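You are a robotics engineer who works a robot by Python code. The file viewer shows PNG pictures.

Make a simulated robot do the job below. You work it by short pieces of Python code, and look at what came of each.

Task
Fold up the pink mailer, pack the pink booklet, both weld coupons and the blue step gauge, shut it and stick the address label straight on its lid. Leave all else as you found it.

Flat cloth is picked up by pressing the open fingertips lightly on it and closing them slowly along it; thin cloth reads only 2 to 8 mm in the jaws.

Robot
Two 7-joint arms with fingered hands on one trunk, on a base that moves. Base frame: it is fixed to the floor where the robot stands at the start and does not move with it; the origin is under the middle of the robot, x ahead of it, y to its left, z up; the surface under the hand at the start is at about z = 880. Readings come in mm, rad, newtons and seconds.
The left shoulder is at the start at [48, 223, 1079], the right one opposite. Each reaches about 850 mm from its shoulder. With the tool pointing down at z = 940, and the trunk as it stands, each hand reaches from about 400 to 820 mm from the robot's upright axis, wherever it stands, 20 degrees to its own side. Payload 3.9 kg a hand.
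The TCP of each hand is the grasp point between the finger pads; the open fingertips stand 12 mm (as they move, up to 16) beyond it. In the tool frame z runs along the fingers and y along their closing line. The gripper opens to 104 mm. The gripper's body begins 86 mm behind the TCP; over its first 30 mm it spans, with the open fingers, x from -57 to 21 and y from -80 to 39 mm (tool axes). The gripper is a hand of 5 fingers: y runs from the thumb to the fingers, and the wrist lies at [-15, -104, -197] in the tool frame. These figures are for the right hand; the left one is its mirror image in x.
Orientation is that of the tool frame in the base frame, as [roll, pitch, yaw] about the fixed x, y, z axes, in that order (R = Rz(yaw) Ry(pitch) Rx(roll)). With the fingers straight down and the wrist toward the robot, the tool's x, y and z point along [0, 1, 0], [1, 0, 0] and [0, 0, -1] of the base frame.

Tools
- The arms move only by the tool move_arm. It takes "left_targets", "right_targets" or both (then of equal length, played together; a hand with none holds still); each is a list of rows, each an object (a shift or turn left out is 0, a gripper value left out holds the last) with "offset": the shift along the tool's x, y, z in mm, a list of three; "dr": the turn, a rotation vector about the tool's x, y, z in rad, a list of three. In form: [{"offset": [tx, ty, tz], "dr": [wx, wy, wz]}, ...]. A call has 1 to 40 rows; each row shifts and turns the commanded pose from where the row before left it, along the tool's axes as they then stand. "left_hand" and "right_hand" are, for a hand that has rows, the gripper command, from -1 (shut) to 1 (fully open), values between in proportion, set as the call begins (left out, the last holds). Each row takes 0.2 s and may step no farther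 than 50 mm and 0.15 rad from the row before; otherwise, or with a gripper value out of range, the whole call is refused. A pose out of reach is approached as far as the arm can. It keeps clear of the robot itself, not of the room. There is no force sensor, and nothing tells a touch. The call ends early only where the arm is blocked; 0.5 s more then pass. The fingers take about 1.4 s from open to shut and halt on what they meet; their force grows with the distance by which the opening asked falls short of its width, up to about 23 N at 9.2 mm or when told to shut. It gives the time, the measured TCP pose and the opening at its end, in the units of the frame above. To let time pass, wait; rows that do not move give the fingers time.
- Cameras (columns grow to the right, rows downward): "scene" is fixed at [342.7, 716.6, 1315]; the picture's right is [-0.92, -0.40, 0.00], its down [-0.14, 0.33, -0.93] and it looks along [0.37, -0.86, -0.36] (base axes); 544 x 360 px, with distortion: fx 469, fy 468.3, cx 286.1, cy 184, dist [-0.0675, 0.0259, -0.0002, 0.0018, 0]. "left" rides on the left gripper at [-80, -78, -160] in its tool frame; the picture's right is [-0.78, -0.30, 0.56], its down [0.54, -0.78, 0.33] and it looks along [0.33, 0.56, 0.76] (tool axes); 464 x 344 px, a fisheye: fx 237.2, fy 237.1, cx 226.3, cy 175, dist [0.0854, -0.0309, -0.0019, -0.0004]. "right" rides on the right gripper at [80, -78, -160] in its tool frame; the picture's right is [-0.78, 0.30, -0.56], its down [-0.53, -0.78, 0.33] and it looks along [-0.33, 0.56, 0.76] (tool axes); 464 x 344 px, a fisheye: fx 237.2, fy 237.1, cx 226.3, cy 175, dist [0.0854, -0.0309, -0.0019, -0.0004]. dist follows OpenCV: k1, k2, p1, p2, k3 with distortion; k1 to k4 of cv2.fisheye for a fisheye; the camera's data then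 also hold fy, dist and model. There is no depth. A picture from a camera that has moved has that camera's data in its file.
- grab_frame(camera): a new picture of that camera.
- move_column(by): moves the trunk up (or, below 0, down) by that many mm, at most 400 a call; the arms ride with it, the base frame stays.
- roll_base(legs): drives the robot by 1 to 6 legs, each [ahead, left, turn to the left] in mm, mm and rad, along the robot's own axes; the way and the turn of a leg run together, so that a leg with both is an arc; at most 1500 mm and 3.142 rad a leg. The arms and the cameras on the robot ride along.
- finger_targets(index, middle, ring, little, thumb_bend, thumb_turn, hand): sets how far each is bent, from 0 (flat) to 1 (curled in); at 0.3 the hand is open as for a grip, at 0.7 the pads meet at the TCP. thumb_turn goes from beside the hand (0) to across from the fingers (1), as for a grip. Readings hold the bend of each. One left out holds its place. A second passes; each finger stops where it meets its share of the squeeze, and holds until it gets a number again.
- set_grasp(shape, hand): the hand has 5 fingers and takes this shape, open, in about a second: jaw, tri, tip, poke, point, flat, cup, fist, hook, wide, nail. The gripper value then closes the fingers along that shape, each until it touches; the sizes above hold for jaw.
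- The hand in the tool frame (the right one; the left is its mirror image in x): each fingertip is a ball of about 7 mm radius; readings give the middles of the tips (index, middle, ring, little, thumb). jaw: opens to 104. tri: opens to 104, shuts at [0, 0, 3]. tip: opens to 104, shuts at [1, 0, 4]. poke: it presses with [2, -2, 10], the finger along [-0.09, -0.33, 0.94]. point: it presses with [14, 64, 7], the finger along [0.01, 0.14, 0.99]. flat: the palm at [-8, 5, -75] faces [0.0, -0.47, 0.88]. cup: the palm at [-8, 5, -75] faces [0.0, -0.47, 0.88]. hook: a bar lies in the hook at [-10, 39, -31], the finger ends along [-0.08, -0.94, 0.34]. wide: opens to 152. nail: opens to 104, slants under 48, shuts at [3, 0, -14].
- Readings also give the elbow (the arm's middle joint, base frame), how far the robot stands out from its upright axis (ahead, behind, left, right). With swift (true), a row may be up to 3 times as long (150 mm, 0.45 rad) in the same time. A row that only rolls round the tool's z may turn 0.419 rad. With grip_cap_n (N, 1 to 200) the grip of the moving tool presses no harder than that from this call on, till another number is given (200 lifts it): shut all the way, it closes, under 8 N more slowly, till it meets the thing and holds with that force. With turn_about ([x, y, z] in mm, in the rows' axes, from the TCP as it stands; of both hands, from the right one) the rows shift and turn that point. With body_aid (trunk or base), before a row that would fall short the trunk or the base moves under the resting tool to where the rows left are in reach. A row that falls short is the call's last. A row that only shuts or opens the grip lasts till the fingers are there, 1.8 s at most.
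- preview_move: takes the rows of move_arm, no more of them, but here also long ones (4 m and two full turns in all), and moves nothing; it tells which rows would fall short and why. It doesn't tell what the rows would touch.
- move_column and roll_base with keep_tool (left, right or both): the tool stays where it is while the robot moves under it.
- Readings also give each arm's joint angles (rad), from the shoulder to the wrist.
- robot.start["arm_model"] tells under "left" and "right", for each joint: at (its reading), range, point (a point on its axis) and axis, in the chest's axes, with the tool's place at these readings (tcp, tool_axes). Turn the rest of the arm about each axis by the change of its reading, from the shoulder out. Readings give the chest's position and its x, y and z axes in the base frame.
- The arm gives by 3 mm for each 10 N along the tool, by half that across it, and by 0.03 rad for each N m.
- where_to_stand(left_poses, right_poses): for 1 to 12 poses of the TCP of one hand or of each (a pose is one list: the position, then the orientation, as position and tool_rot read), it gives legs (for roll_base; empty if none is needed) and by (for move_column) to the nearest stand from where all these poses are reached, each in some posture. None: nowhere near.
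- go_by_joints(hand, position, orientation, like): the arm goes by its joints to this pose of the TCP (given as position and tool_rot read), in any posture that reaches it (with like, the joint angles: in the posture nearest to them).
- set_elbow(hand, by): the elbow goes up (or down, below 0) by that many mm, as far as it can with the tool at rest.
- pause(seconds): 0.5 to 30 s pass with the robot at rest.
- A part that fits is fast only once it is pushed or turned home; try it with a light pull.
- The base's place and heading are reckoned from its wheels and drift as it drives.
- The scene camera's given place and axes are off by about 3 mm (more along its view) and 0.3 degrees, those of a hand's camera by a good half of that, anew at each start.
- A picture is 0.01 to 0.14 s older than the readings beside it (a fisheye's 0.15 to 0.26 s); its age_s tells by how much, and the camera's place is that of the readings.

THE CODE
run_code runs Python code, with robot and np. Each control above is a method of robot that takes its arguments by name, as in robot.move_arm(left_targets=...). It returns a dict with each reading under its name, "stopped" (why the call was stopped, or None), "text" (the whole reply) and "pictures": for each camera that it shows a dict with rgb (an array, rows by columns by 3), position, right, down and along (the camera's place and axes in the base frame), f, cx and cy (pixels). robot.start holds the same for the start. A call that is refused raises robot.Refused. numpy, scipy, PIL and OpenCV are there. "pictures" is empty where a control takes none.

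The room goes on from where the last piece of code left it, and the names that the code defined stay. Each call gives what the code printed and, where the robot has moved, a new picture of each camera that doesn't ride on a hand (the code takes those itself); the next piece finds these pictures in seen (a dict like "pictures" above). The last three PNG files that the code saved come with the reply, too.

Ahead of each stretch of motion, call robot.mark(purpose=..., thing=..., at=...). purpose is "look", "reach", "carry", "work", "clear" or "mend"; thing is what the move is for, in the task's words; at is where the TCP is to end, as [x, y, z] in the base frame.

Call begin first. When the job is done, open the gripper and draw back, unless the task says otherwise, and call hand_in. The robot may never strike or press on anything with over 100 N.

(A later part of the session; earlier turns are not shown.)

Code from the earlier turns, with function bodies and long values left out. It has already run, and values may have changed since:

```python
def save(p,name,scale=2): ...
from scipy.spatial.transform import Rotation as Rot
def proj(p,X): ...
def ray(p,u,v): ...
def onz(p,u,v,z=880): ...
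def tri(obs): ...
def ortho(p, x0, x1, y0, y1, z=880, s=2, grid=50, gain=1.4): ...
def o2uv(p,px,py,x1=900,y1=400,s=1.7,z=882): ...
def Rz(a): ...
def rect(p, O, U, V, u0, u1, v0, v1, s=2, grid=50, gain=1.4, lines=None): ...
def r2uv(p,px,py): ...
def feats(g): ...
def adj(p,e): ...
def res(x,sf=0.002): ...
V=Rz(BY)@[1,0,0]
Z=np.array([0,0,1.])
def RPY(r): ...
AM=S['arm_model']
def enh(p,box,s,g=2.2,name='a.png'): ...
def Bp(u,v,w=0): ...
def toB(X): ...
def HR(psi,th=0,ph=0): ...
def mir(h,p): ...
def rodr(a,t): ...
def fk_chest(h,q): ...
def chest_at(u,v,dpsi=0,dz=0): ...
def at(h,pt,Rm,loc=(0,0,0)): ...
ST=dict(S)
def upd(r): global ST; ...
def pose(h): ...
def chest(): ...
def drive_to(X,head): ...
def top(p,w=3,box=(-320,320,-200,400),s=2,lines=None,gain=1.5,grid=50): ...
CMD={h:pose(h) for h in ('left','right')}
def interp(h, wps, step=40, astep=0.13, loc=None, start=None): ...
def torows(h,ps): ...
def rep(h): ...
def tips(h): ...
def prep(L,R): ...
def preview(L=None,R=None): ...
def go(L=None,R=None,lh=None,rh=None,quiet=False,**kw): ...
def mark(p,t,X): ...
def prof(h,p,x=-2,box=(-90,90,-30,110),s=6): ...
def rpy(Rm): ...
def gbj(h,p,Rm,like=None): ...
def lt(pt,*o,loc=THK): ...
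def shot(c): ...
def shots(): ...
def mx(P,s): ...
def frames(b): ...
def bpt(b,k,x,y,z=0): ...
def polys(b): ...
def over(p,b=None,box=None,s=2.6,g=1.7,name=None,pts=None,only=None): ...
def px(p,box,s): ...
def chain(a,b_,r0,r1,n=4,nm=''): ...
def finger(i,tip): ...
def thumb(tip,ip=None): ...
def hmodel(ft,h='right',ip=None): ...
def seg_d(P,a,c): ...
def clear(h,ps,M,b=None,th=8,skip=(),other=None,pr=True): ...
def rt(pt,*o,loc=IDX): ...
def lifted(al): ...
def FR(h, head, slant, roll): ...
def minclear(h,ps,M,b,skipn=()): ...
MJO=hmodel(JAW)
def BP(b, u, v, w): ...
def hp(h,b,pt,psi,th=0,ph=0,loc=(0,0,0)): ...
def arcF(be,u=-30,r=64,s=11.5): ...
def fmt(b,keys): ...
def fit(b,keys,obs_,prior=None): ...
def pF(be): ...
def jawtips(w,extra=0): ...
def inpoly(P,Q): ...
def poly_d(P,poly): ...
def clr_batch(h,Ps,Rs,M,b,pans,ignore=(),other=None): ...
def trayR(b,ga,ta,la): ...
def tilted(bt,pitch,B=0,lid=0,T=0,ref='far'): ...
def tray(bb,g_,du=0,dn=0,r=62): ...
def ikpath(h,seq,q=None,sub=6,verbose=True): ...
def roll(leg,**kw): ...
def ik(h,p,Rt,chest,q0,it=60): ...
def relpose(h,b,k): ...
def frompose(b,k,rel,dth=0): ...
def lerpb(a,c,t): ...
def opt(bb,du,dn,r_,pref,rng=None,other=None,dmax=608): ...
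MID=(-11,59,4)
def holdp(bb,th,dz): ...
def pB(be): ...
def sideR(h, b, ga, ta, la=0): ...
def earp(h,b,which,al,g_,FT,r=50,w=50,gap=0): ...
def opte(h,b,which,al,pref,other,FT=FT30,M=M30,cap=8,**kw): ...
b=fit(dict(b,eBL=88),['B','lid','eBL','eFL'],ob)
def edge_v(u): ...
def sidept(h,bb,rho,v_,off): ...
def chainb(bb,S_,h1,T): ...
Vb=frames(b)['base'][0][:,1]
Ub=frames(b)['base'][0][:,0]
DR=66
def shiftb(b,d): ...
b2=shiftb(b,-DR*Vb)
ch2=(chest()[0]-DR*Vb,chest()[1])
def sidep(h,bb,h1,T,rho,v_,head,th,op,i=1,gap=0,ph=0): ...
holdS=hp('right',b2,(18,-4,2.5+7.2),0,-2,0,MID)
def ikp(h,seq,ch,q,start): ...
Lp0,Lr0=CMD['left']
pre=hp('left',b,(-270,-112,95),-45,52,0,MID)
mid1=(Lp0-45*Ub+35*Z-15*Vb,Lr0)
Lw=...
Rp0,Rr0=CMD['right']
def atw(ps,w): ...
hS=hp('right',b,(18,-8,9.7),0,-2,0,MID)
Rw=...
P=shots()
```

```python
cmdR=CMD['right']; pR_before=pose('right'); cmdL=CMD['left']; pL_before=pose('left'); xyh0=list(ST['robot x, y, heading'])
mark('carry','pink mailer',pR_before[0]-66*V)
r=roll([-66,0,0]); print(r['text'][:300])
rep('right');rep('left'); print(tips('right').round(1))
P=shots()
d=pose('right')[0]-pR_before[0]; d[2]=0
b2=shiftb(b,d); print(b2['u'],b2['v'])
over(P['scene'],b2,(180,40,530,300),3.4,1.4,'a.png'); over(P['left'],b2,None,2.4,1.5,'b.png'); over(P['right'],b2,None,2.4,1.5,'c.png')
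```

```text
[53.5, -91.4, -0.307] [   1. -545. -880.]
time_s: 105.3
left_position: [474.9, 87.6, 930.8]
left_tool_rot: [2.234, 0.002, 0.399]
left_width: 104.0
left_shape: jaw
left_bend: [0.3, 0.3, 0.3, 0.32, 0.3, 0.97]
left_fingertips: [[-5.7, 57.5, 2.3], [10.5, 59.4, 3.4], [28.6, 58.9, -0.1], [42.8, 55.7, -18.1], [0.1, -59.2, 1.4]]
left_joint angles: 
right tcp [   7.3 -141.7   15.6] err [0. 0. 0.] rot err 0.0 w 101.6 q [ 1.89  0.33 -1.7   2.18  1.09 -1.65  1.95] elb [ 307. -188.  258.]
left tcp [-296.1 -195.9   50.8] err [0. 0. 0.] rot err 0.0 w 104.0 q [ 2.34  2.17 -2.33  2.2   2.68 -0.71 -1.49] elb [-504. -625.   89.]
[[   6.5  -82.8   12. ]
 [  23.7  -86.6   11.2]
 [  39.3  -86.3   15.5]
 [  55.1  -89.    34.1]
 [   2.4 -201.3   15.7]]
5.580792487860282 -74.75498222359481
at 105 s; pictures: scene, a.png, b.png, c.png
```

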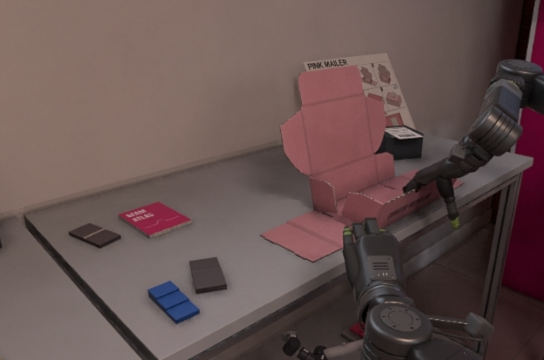

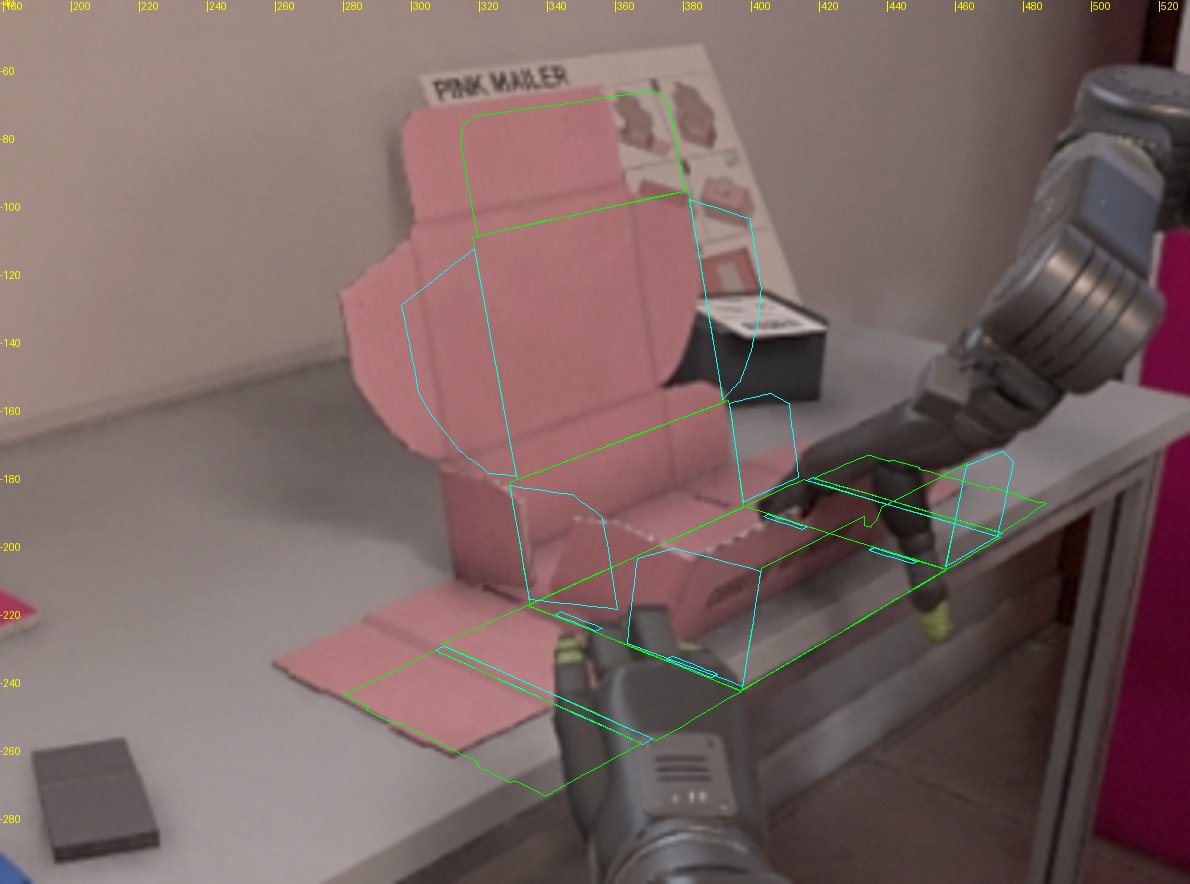

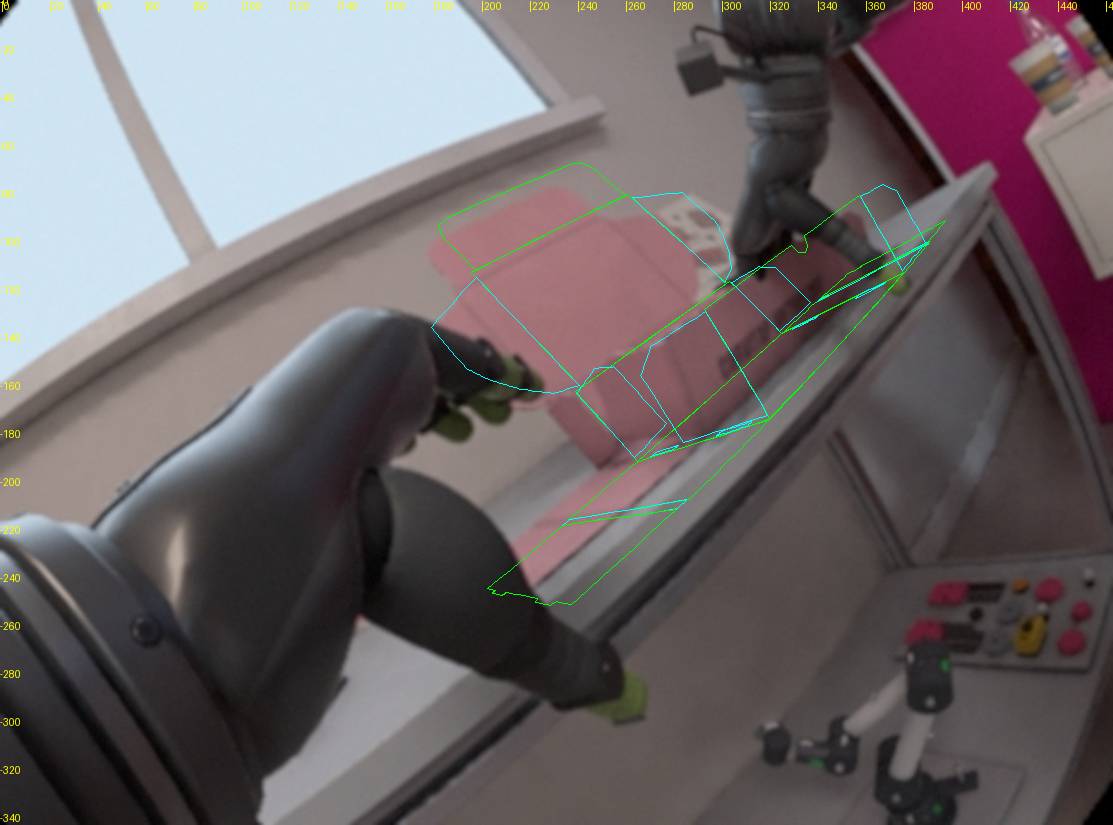

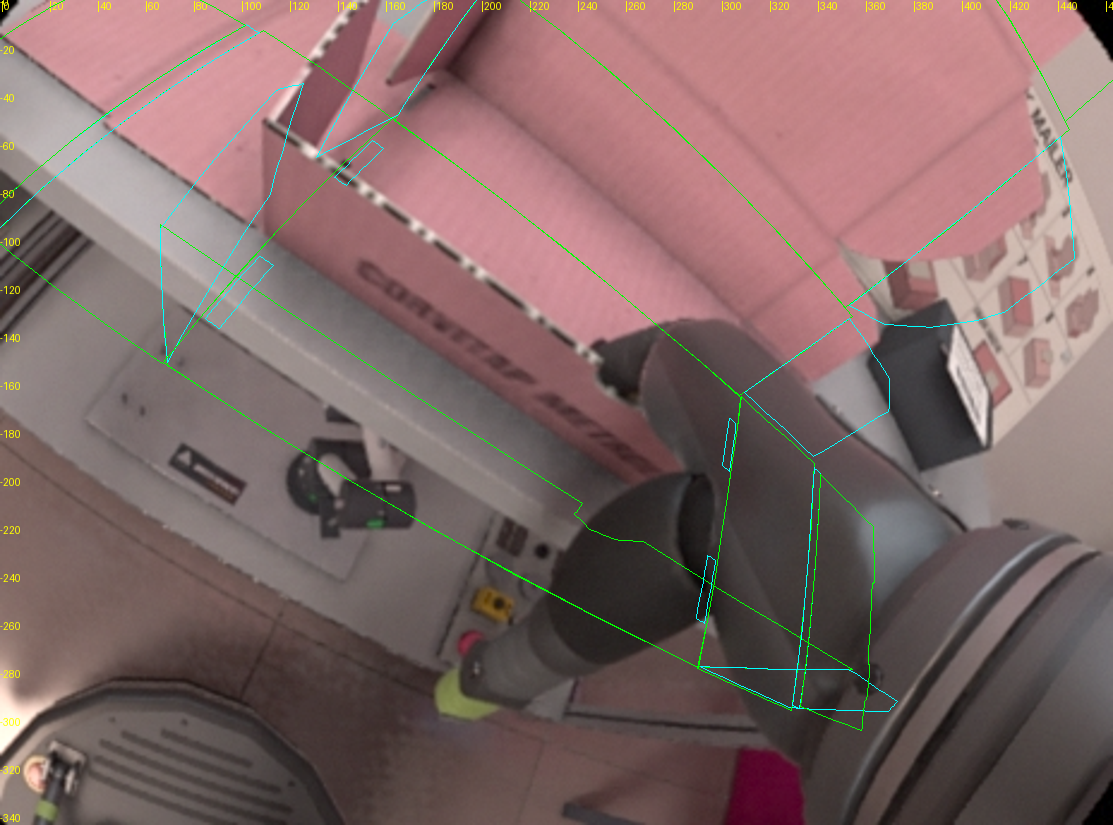

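```python
px(P['scene'],(250,150,400,270),8)
import inspect
enh(P['right'],(0,0,300,220),4.4,1.6,'b.png')
```

```text
at 105 s; pictures: b.png
```

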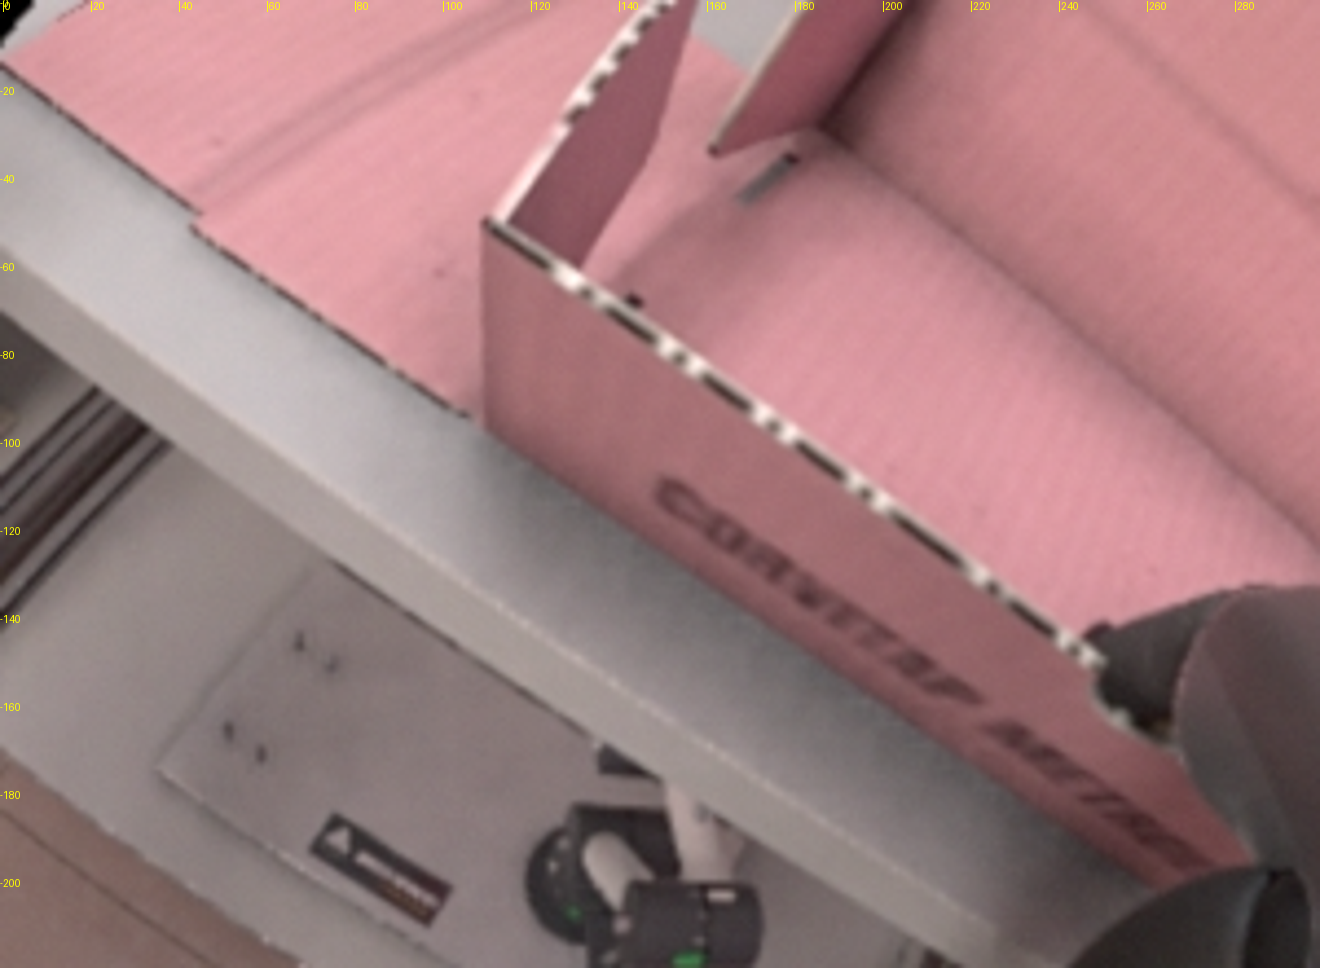

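```python
fr=px(P['right'],(0,0,300,220),4.4); fs=px(P['scene'],(180,40,530,300),3.4)
obs=[fr('F',-118,-155.1,494,218),fr('oL',-198,-79,192,226),fr('F',-10,-155.1,1103,655),fr('eBL',-192,82.1,716,152),
     fs('iL',-282,73,273,662),fs('iL',-282,-73,453,754),fs('dL',-179,280,341,293),fs('F',-118,-155.1,692,556),fs('eFL',-192,-136.6,575,519),fs('B',-118,157.6,441,464)]
b3=fit(b,['u','v','yaw','F','B','eFL','eBL'],obs)
over(P['scene'],b3,(230,40,530,300),3.9,1.4,'a.png'); over(P['left'],b3,(160,60,420,280),4.4,1.5,'b.png'); over(P['right'],b3,None,2.4,1.5,'c.png')
print(clear('right',pose('right'),MJO,b3,8))
```

```text
{'u': 7.1, 'v': -13.6, 'yaw': -5.3, 'F': 73.2, 'B': 77.1, 'eFL': 81.7, 'eBL': 86.8} res [[-0.5, -1.0], [-0.2, 1.0], [1.5, 1.8], [-1.6, 2.2], [-1.5, -0.4], [-1.1, -0.2], [-2.5, -1.7], [-0.7, -0.9], [-0.6, -0.9], [-1.3, -1.2]]
['base/t1 1', 'base/t0 2', 'F/f3 1', 'F/f1 2', 'table/t1 4', 'table/t0 5']
at 105 s; pictures: a.png, b.png, c.png
```

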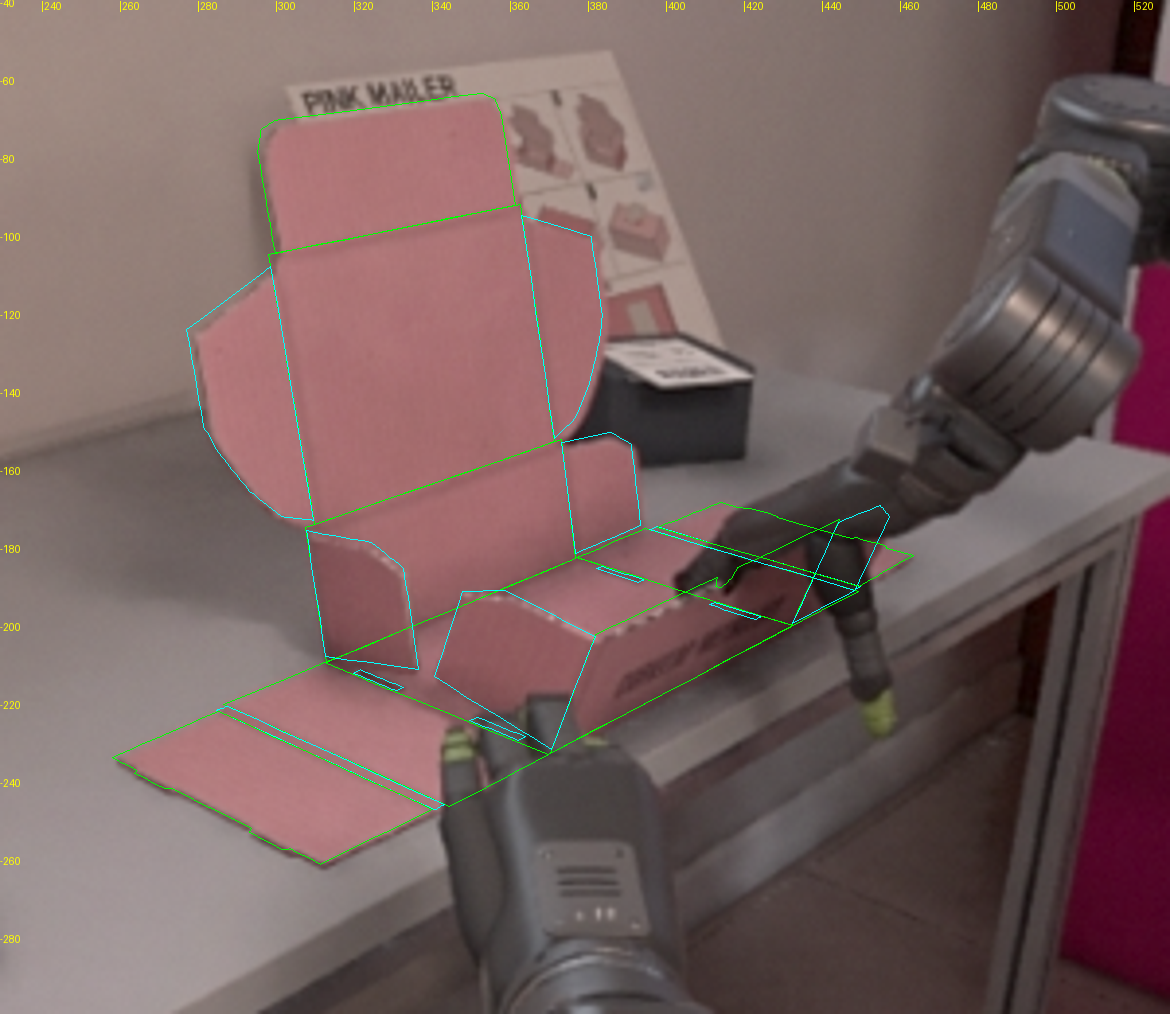

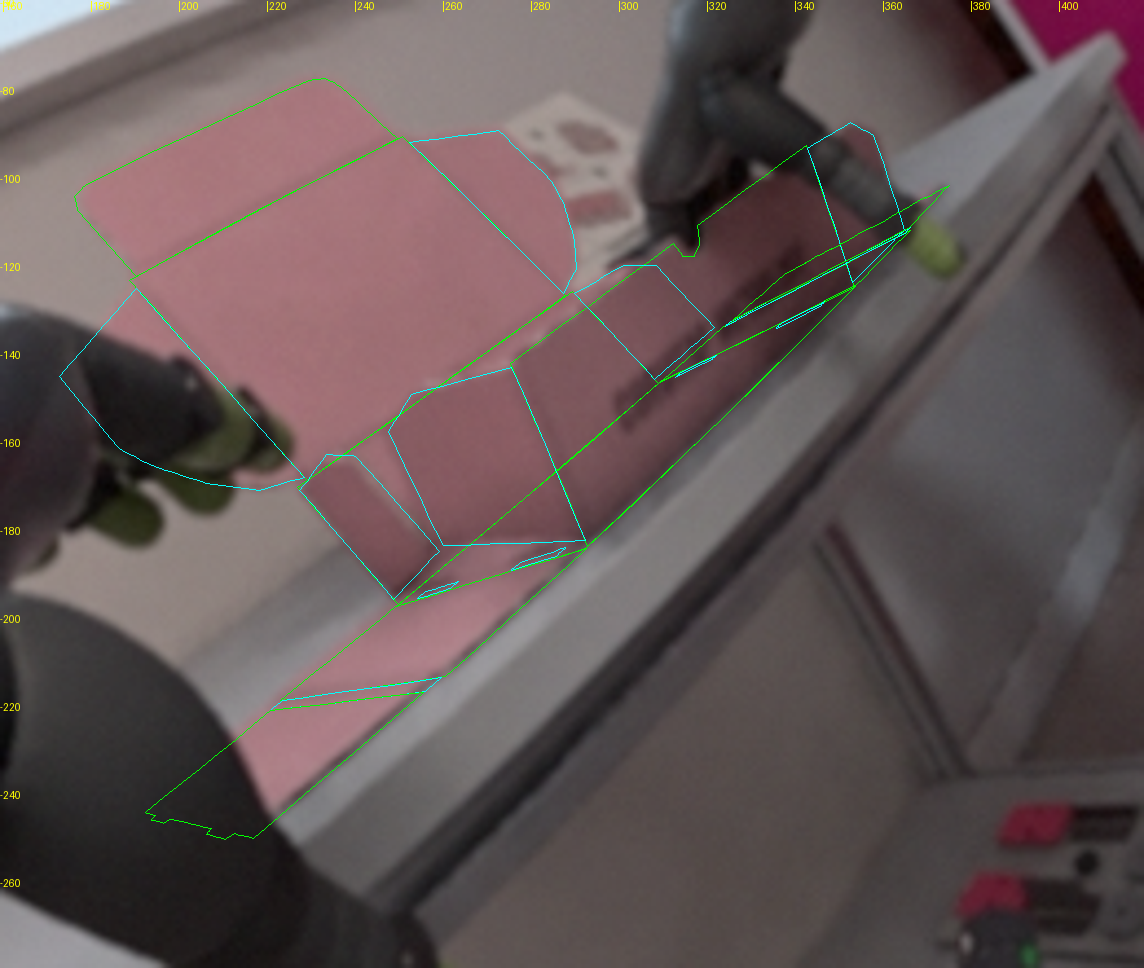

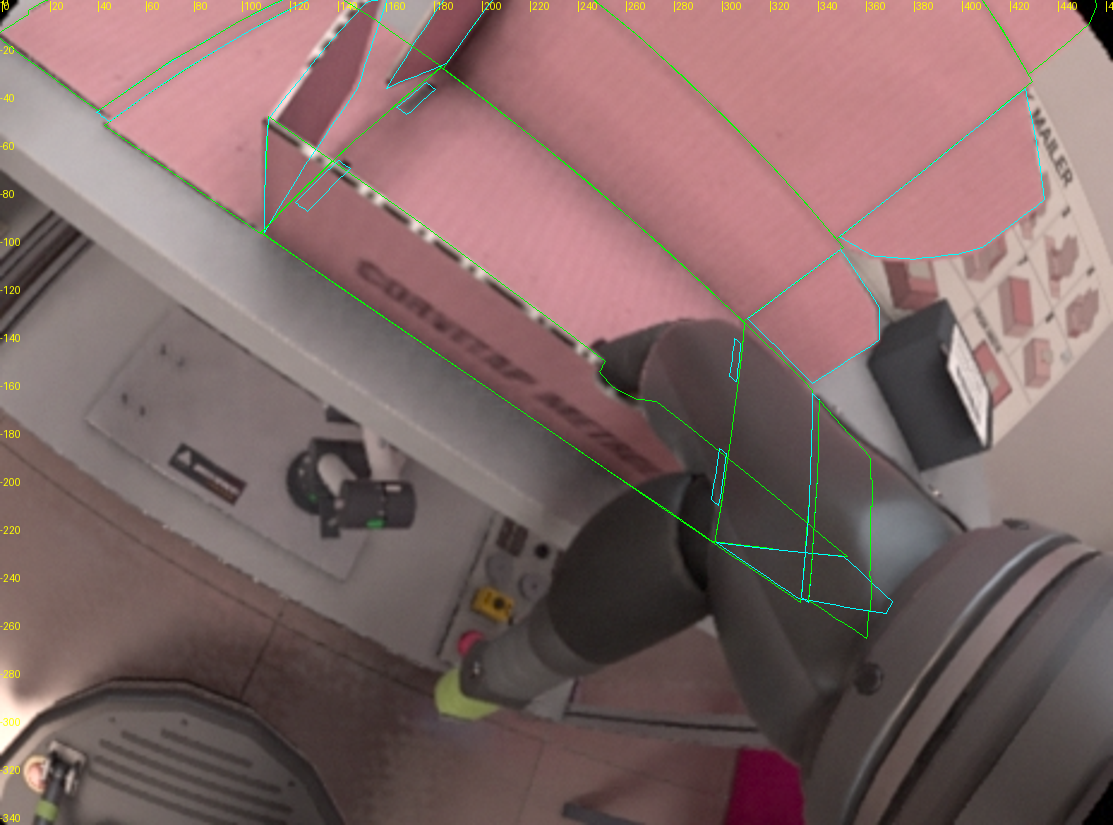

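```python
def rebase(ps,x0,x1):
    Rr=Rz(x1[2]-x0[2]); return (np.array([x1[0],x1[1],0])+Rr@(ps[0]-np.array([x0[0],x0[1],0])),Rr@ps[1])
xyh1=list(ST['robot x, y, heading'])
CMD['right']=rebase(cmdR,xyh0,xyh1); CMD['left']=rebase(cmdL,xyh0,xyh1); rep('right'); rep('left')
def roll(leg,**kw):
    x0=list(ST['robot x, y, heading'])
    r=upd(robot.roll_base(legs=leg if isinstance(leg[0],list) else [leg],**kw)); x1=list(ST['robot x, y, heading']); print(x1,toB([*x1[:2],0]).round())
    for h in CMD:
        if kw.get('keep_tool') in (h,'both'): continue
        CMD[h]=rebase(CMD[h],x0,x1)
    return r
b=dict(b3,B=75.6)
bt=shiftb(b,-63*Vb)
pull=hp('right',bt,(18,-78.6+7.2,2.5+7.2+4.5),0,-2,0,jawtips(30)[1])
print(toB(pull[0]),toB(CMD['right'][0]),clear('right',pull,hmodel(jawtips(30)),dict(bt,F=80),8))
up=atw(CMD['right'],21.5)
mark('mend','pink mailer',pull[0])
go(R=interp('right',[up],step=7))
go(R=interp('right',[pull],step=5),rh=30/52-1)
print(tips('right').round(1))
P=shots()
over(P['scene'],bt,(230,40,530,300),3.9,1.4,'a.png'); over(P['left'],bt,(160,60,420,280),4.4,1.5,'b.png'); over(P['right'],bt,None,2.4,1.5,'c.png')
```

```text
right tcp [   7.3 -141.7   15.6] err [-4.3  2.4  5.6] rot err 0.024 w 101.6 q [ 1.89  0.33 -1.7   2.18  1.09 -1.65  1.95] elb [ 307. -188.  258.]
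left tcp [-296.1 -195.9   50.8] err [-4.4  2.  -0.2] rot err 0.008 w 104.0 q [ 2.34  2.17 -2.33  2.2   2.68 -0.71 -1.49] elb [-504. -625.   89.]
[-8.96657426e-02 -1.69754910e+02  2.14268696e+01] [  11.55602808 -144.08589018   10.        ] ['base/t1 5', 'base/t0 5', 'F/t1 2', 'F/t0 2']
right tcp [   9.8 -140.7   26.6] err [-1.7  3.4  5.1] rot err 0.024 w 101.4 q [ 1.91  0.34 -1.67  2.18  1.12 -1.66  1.93] elb [ 315. -187.  265.]
right tcp [  -2.3 -168.    25.9] err [-2.2  1.8  4.5] rot err 0.023 w 51.4 q [ 1.9   0.27 -1.66  2.22  1.14 -1.71  2.02] elb [ 293. -182.  264.]
[[  -4.6 -129.9   19.9]
 [  12.2 -133.1   22.2]
 [  28.5 -129.7   25.4]
 [  45.9 -114.6   44.1]
 [  -4.8 -176.4   28. ]]
at 109 s; pictures: scene, a.png, b.png, c.png
```

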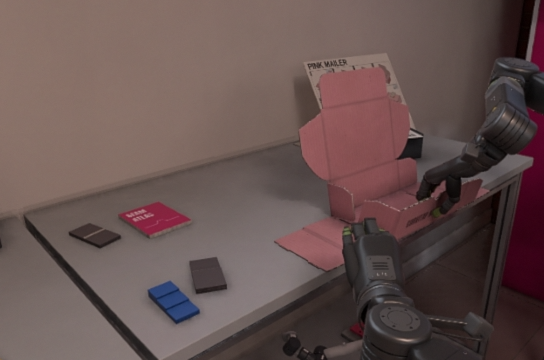

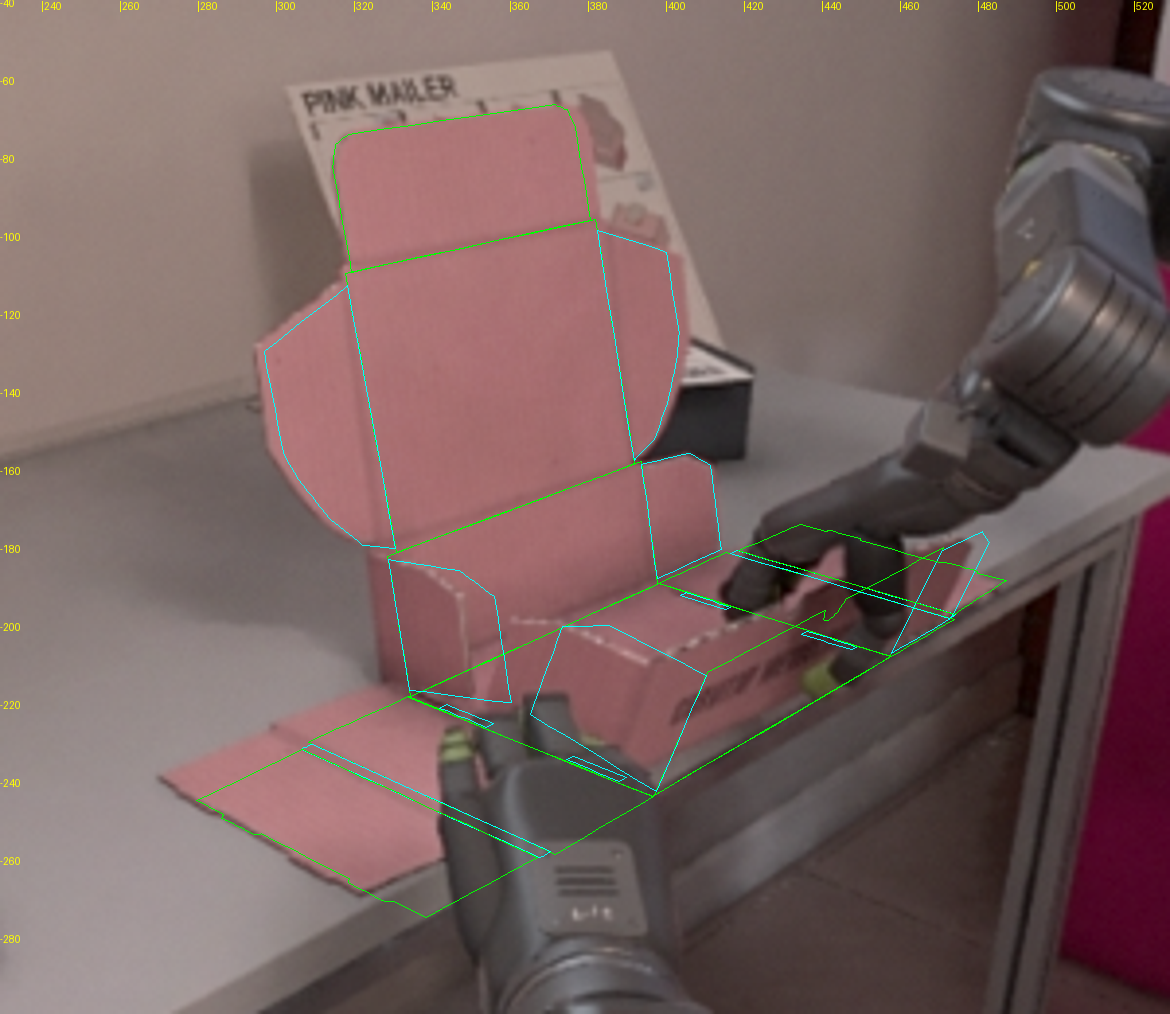

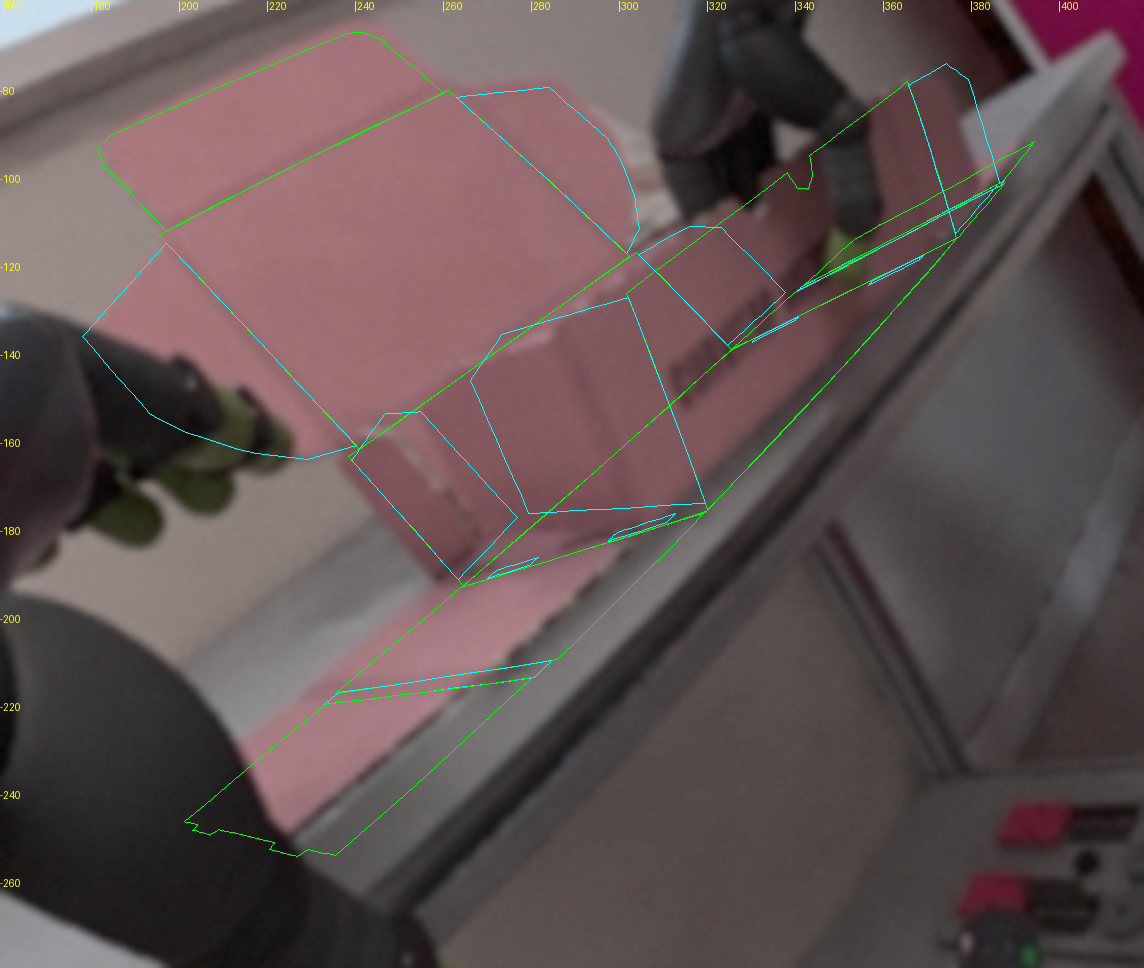

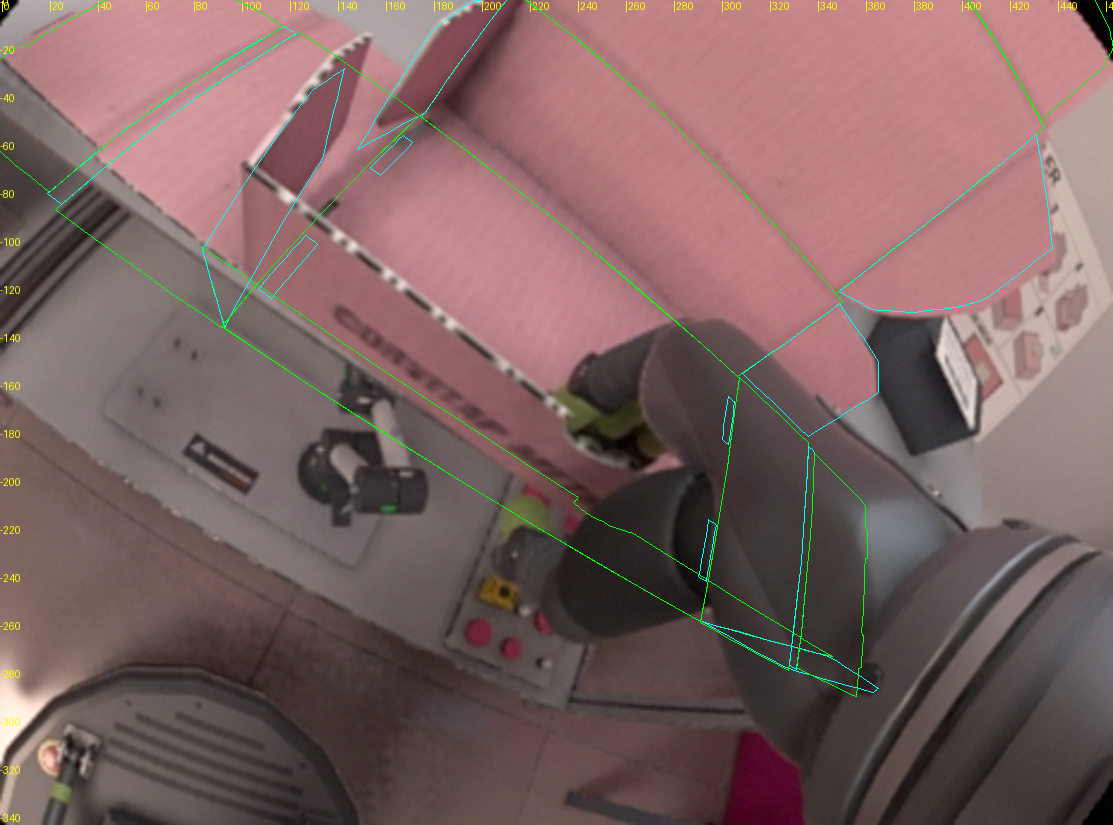

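```python
def roll(leg,**kw):
    r=upd(robot.roll_base(legs=leg if isinstance(leg[0],list) else [leg],**kw)); x1=list(ST['robot x, y, heading']); print(x1,toB([*x1[:2],0]).round())
    for h in CMD: CMD[h]=pose(h)
    return r
CMD['right']=pose('right'); CMD['left']=pose('left')
print(ST['right_fingertips'],ST['right_bend'])
enh(P['right'],(0,0,300,220),4.4,1.6,'b.png'); enh(P['scene'],(255,55,495,285),4.6,1.5,'a.png')
```

```text
[[5.8, 37.8, 5.6], [-11.2, 36.1, 3.3], [-27.2, 40.9, 0.1], [-43.2, 57.3, -18.8], [1.7, -8.6, -2.0]] [0.45, 0.48, 0.45, 0.31, 0.62, 1.0]
at 109 s; pictures: b.png, a.png
```

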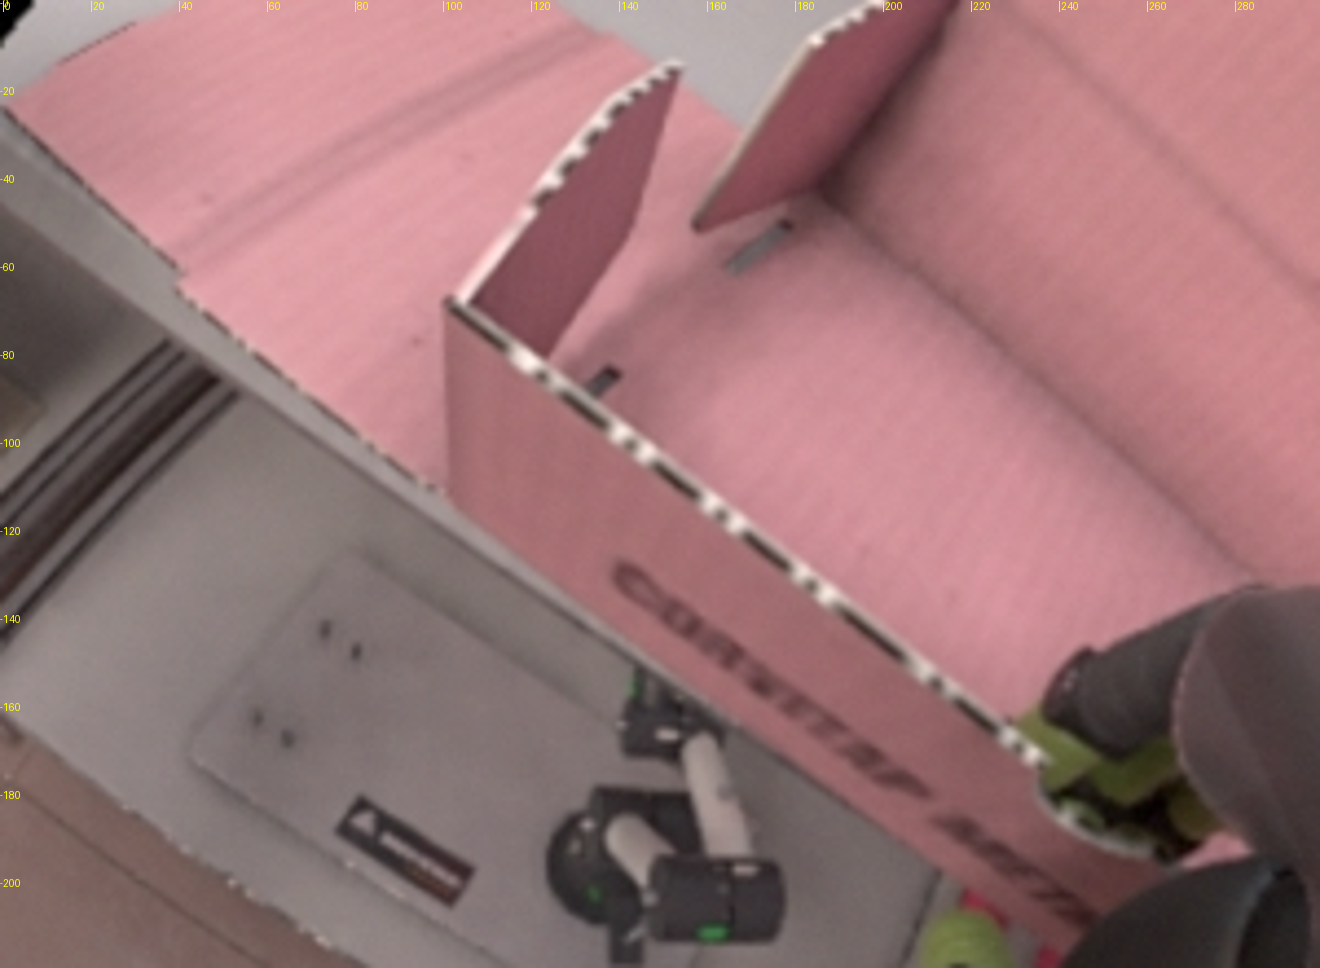

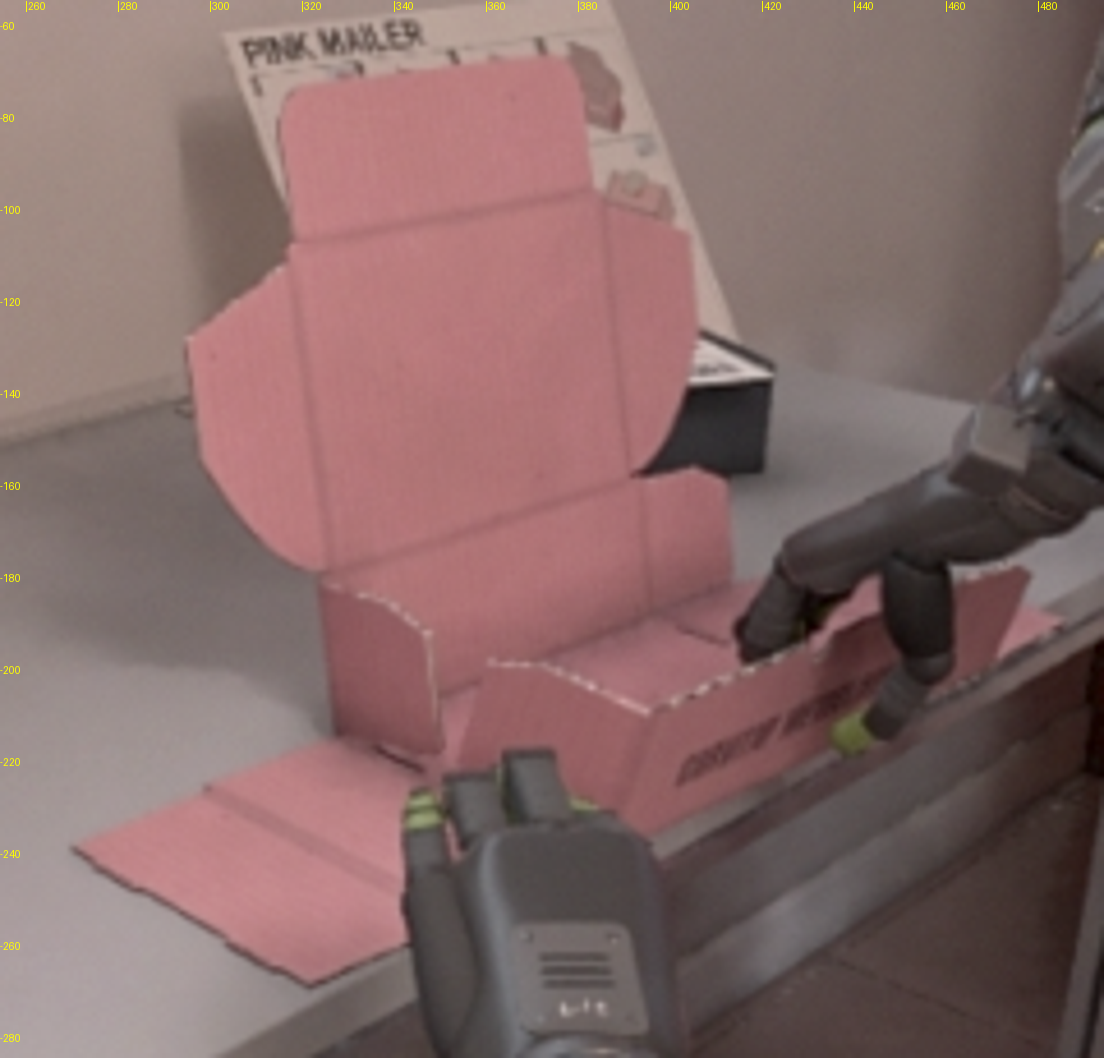

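```python
fr=px(P['right'],(0,0,300,220),4.4); fs=px(P['scene'],(255,55,495,285),4.6)
obs=[fr('F',-118,-155.1,452,298),fr('oL',-198,-79,180,285),fr('F',-10,-155.1,1045,762),fr('eBL',-192,82.1,698,230),fr('iL',-282,-73,5,105),fr('eFL',-192,-136.6,678,66),
     fs('iL',-282,73,74,848),fs('iL',-282,-73,312,983),fs('dL',-179,280,189,340),fs('dR',179,280,689,232),fs('F',-118,-155.1,648,712),fs('eFL',-192,-136.6,490,661),fs('B',-118,157.6,318,580),fs('eFR',192,-136.6,1030,573),fs('iR',282,-73,1063,622),fs('eBL',-192,138.6,432,632)]
b3=fit(b,['u','v','yaw','F','B','lid','eFL','eBL'],obs)
print('scene only'); b4=fit(b3,['u','v','yaw','F','B','lid','eFL','eBL'],obs[6:])
print('hand only'); b5=fit(b3,['u','v','yaw','F','eFL','eBL'],obs[:6])
over(P['scene'],b3,(230,40,530,300),3.9,1.4,'a.png'); over(P['left'],b3,(160,60,420,280),4.4,1.5,'b.png'); over(P['right'],b3,None,2.4,1.5,'c.png')
print(clear('right',pose('right'),hmodel(np.array(ST['right_fingertips'])),b3,8))
```

```text
{'u': 0.4, 'v': -59.7, 'yaw': -8.7, 'F': 75.3, 'B': 78.2, 'lid': 1.7, 'eFL': 79.6, 'eBL': 86.9} res [[-0.8, -0.8], [-0.5, -0.4], [2.6, 1.5], [-0.5, 0.7], [-2.3, -1.0], [0.8, -1.2], [-1.5, -0.4], [-1.0, 0.4], [-0.7, -1.9], [0.7, -1.9], [0.7, -0.6], [-0.6, -0.1], [-0.7, -1.6], [0.2, -0.5], [0.7, -0.4], [-0.4, -0.7]]
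scene only
{'u': -1.0, 'v': -61.2, 'yaw': -8.4, 'F': 76.6, 'B': 78.7, 'lid': 0.9, 'eFL': 81.8, 'eBL': 86.5} res [[-1.1, 0.4], [0.1, 1.4], [-0.5, -1.6], [0.5, -1.8], [0.8, -0.6], [0.2, 0.3], [-0.2, -1.2], [-0.2, -0.7], [0.6, -0.3], [0.1, 0.2]]
hand only
{'u': 0.7, 'v': -60.3, 'yaw': -9.1, 'F': 75.4, 'eFL': 79.2, 'eBL': 86.5} res [[-0.6, -1.3], [-0.1, -0.8], [2.2, 1.6], [-0.5, 0.6], [-1.5, -1.5], [0.7, -1.3]]
['F/t1 5', 'F/t0 5']
at 109 s; pictures: a.png, b.png, c.png
```

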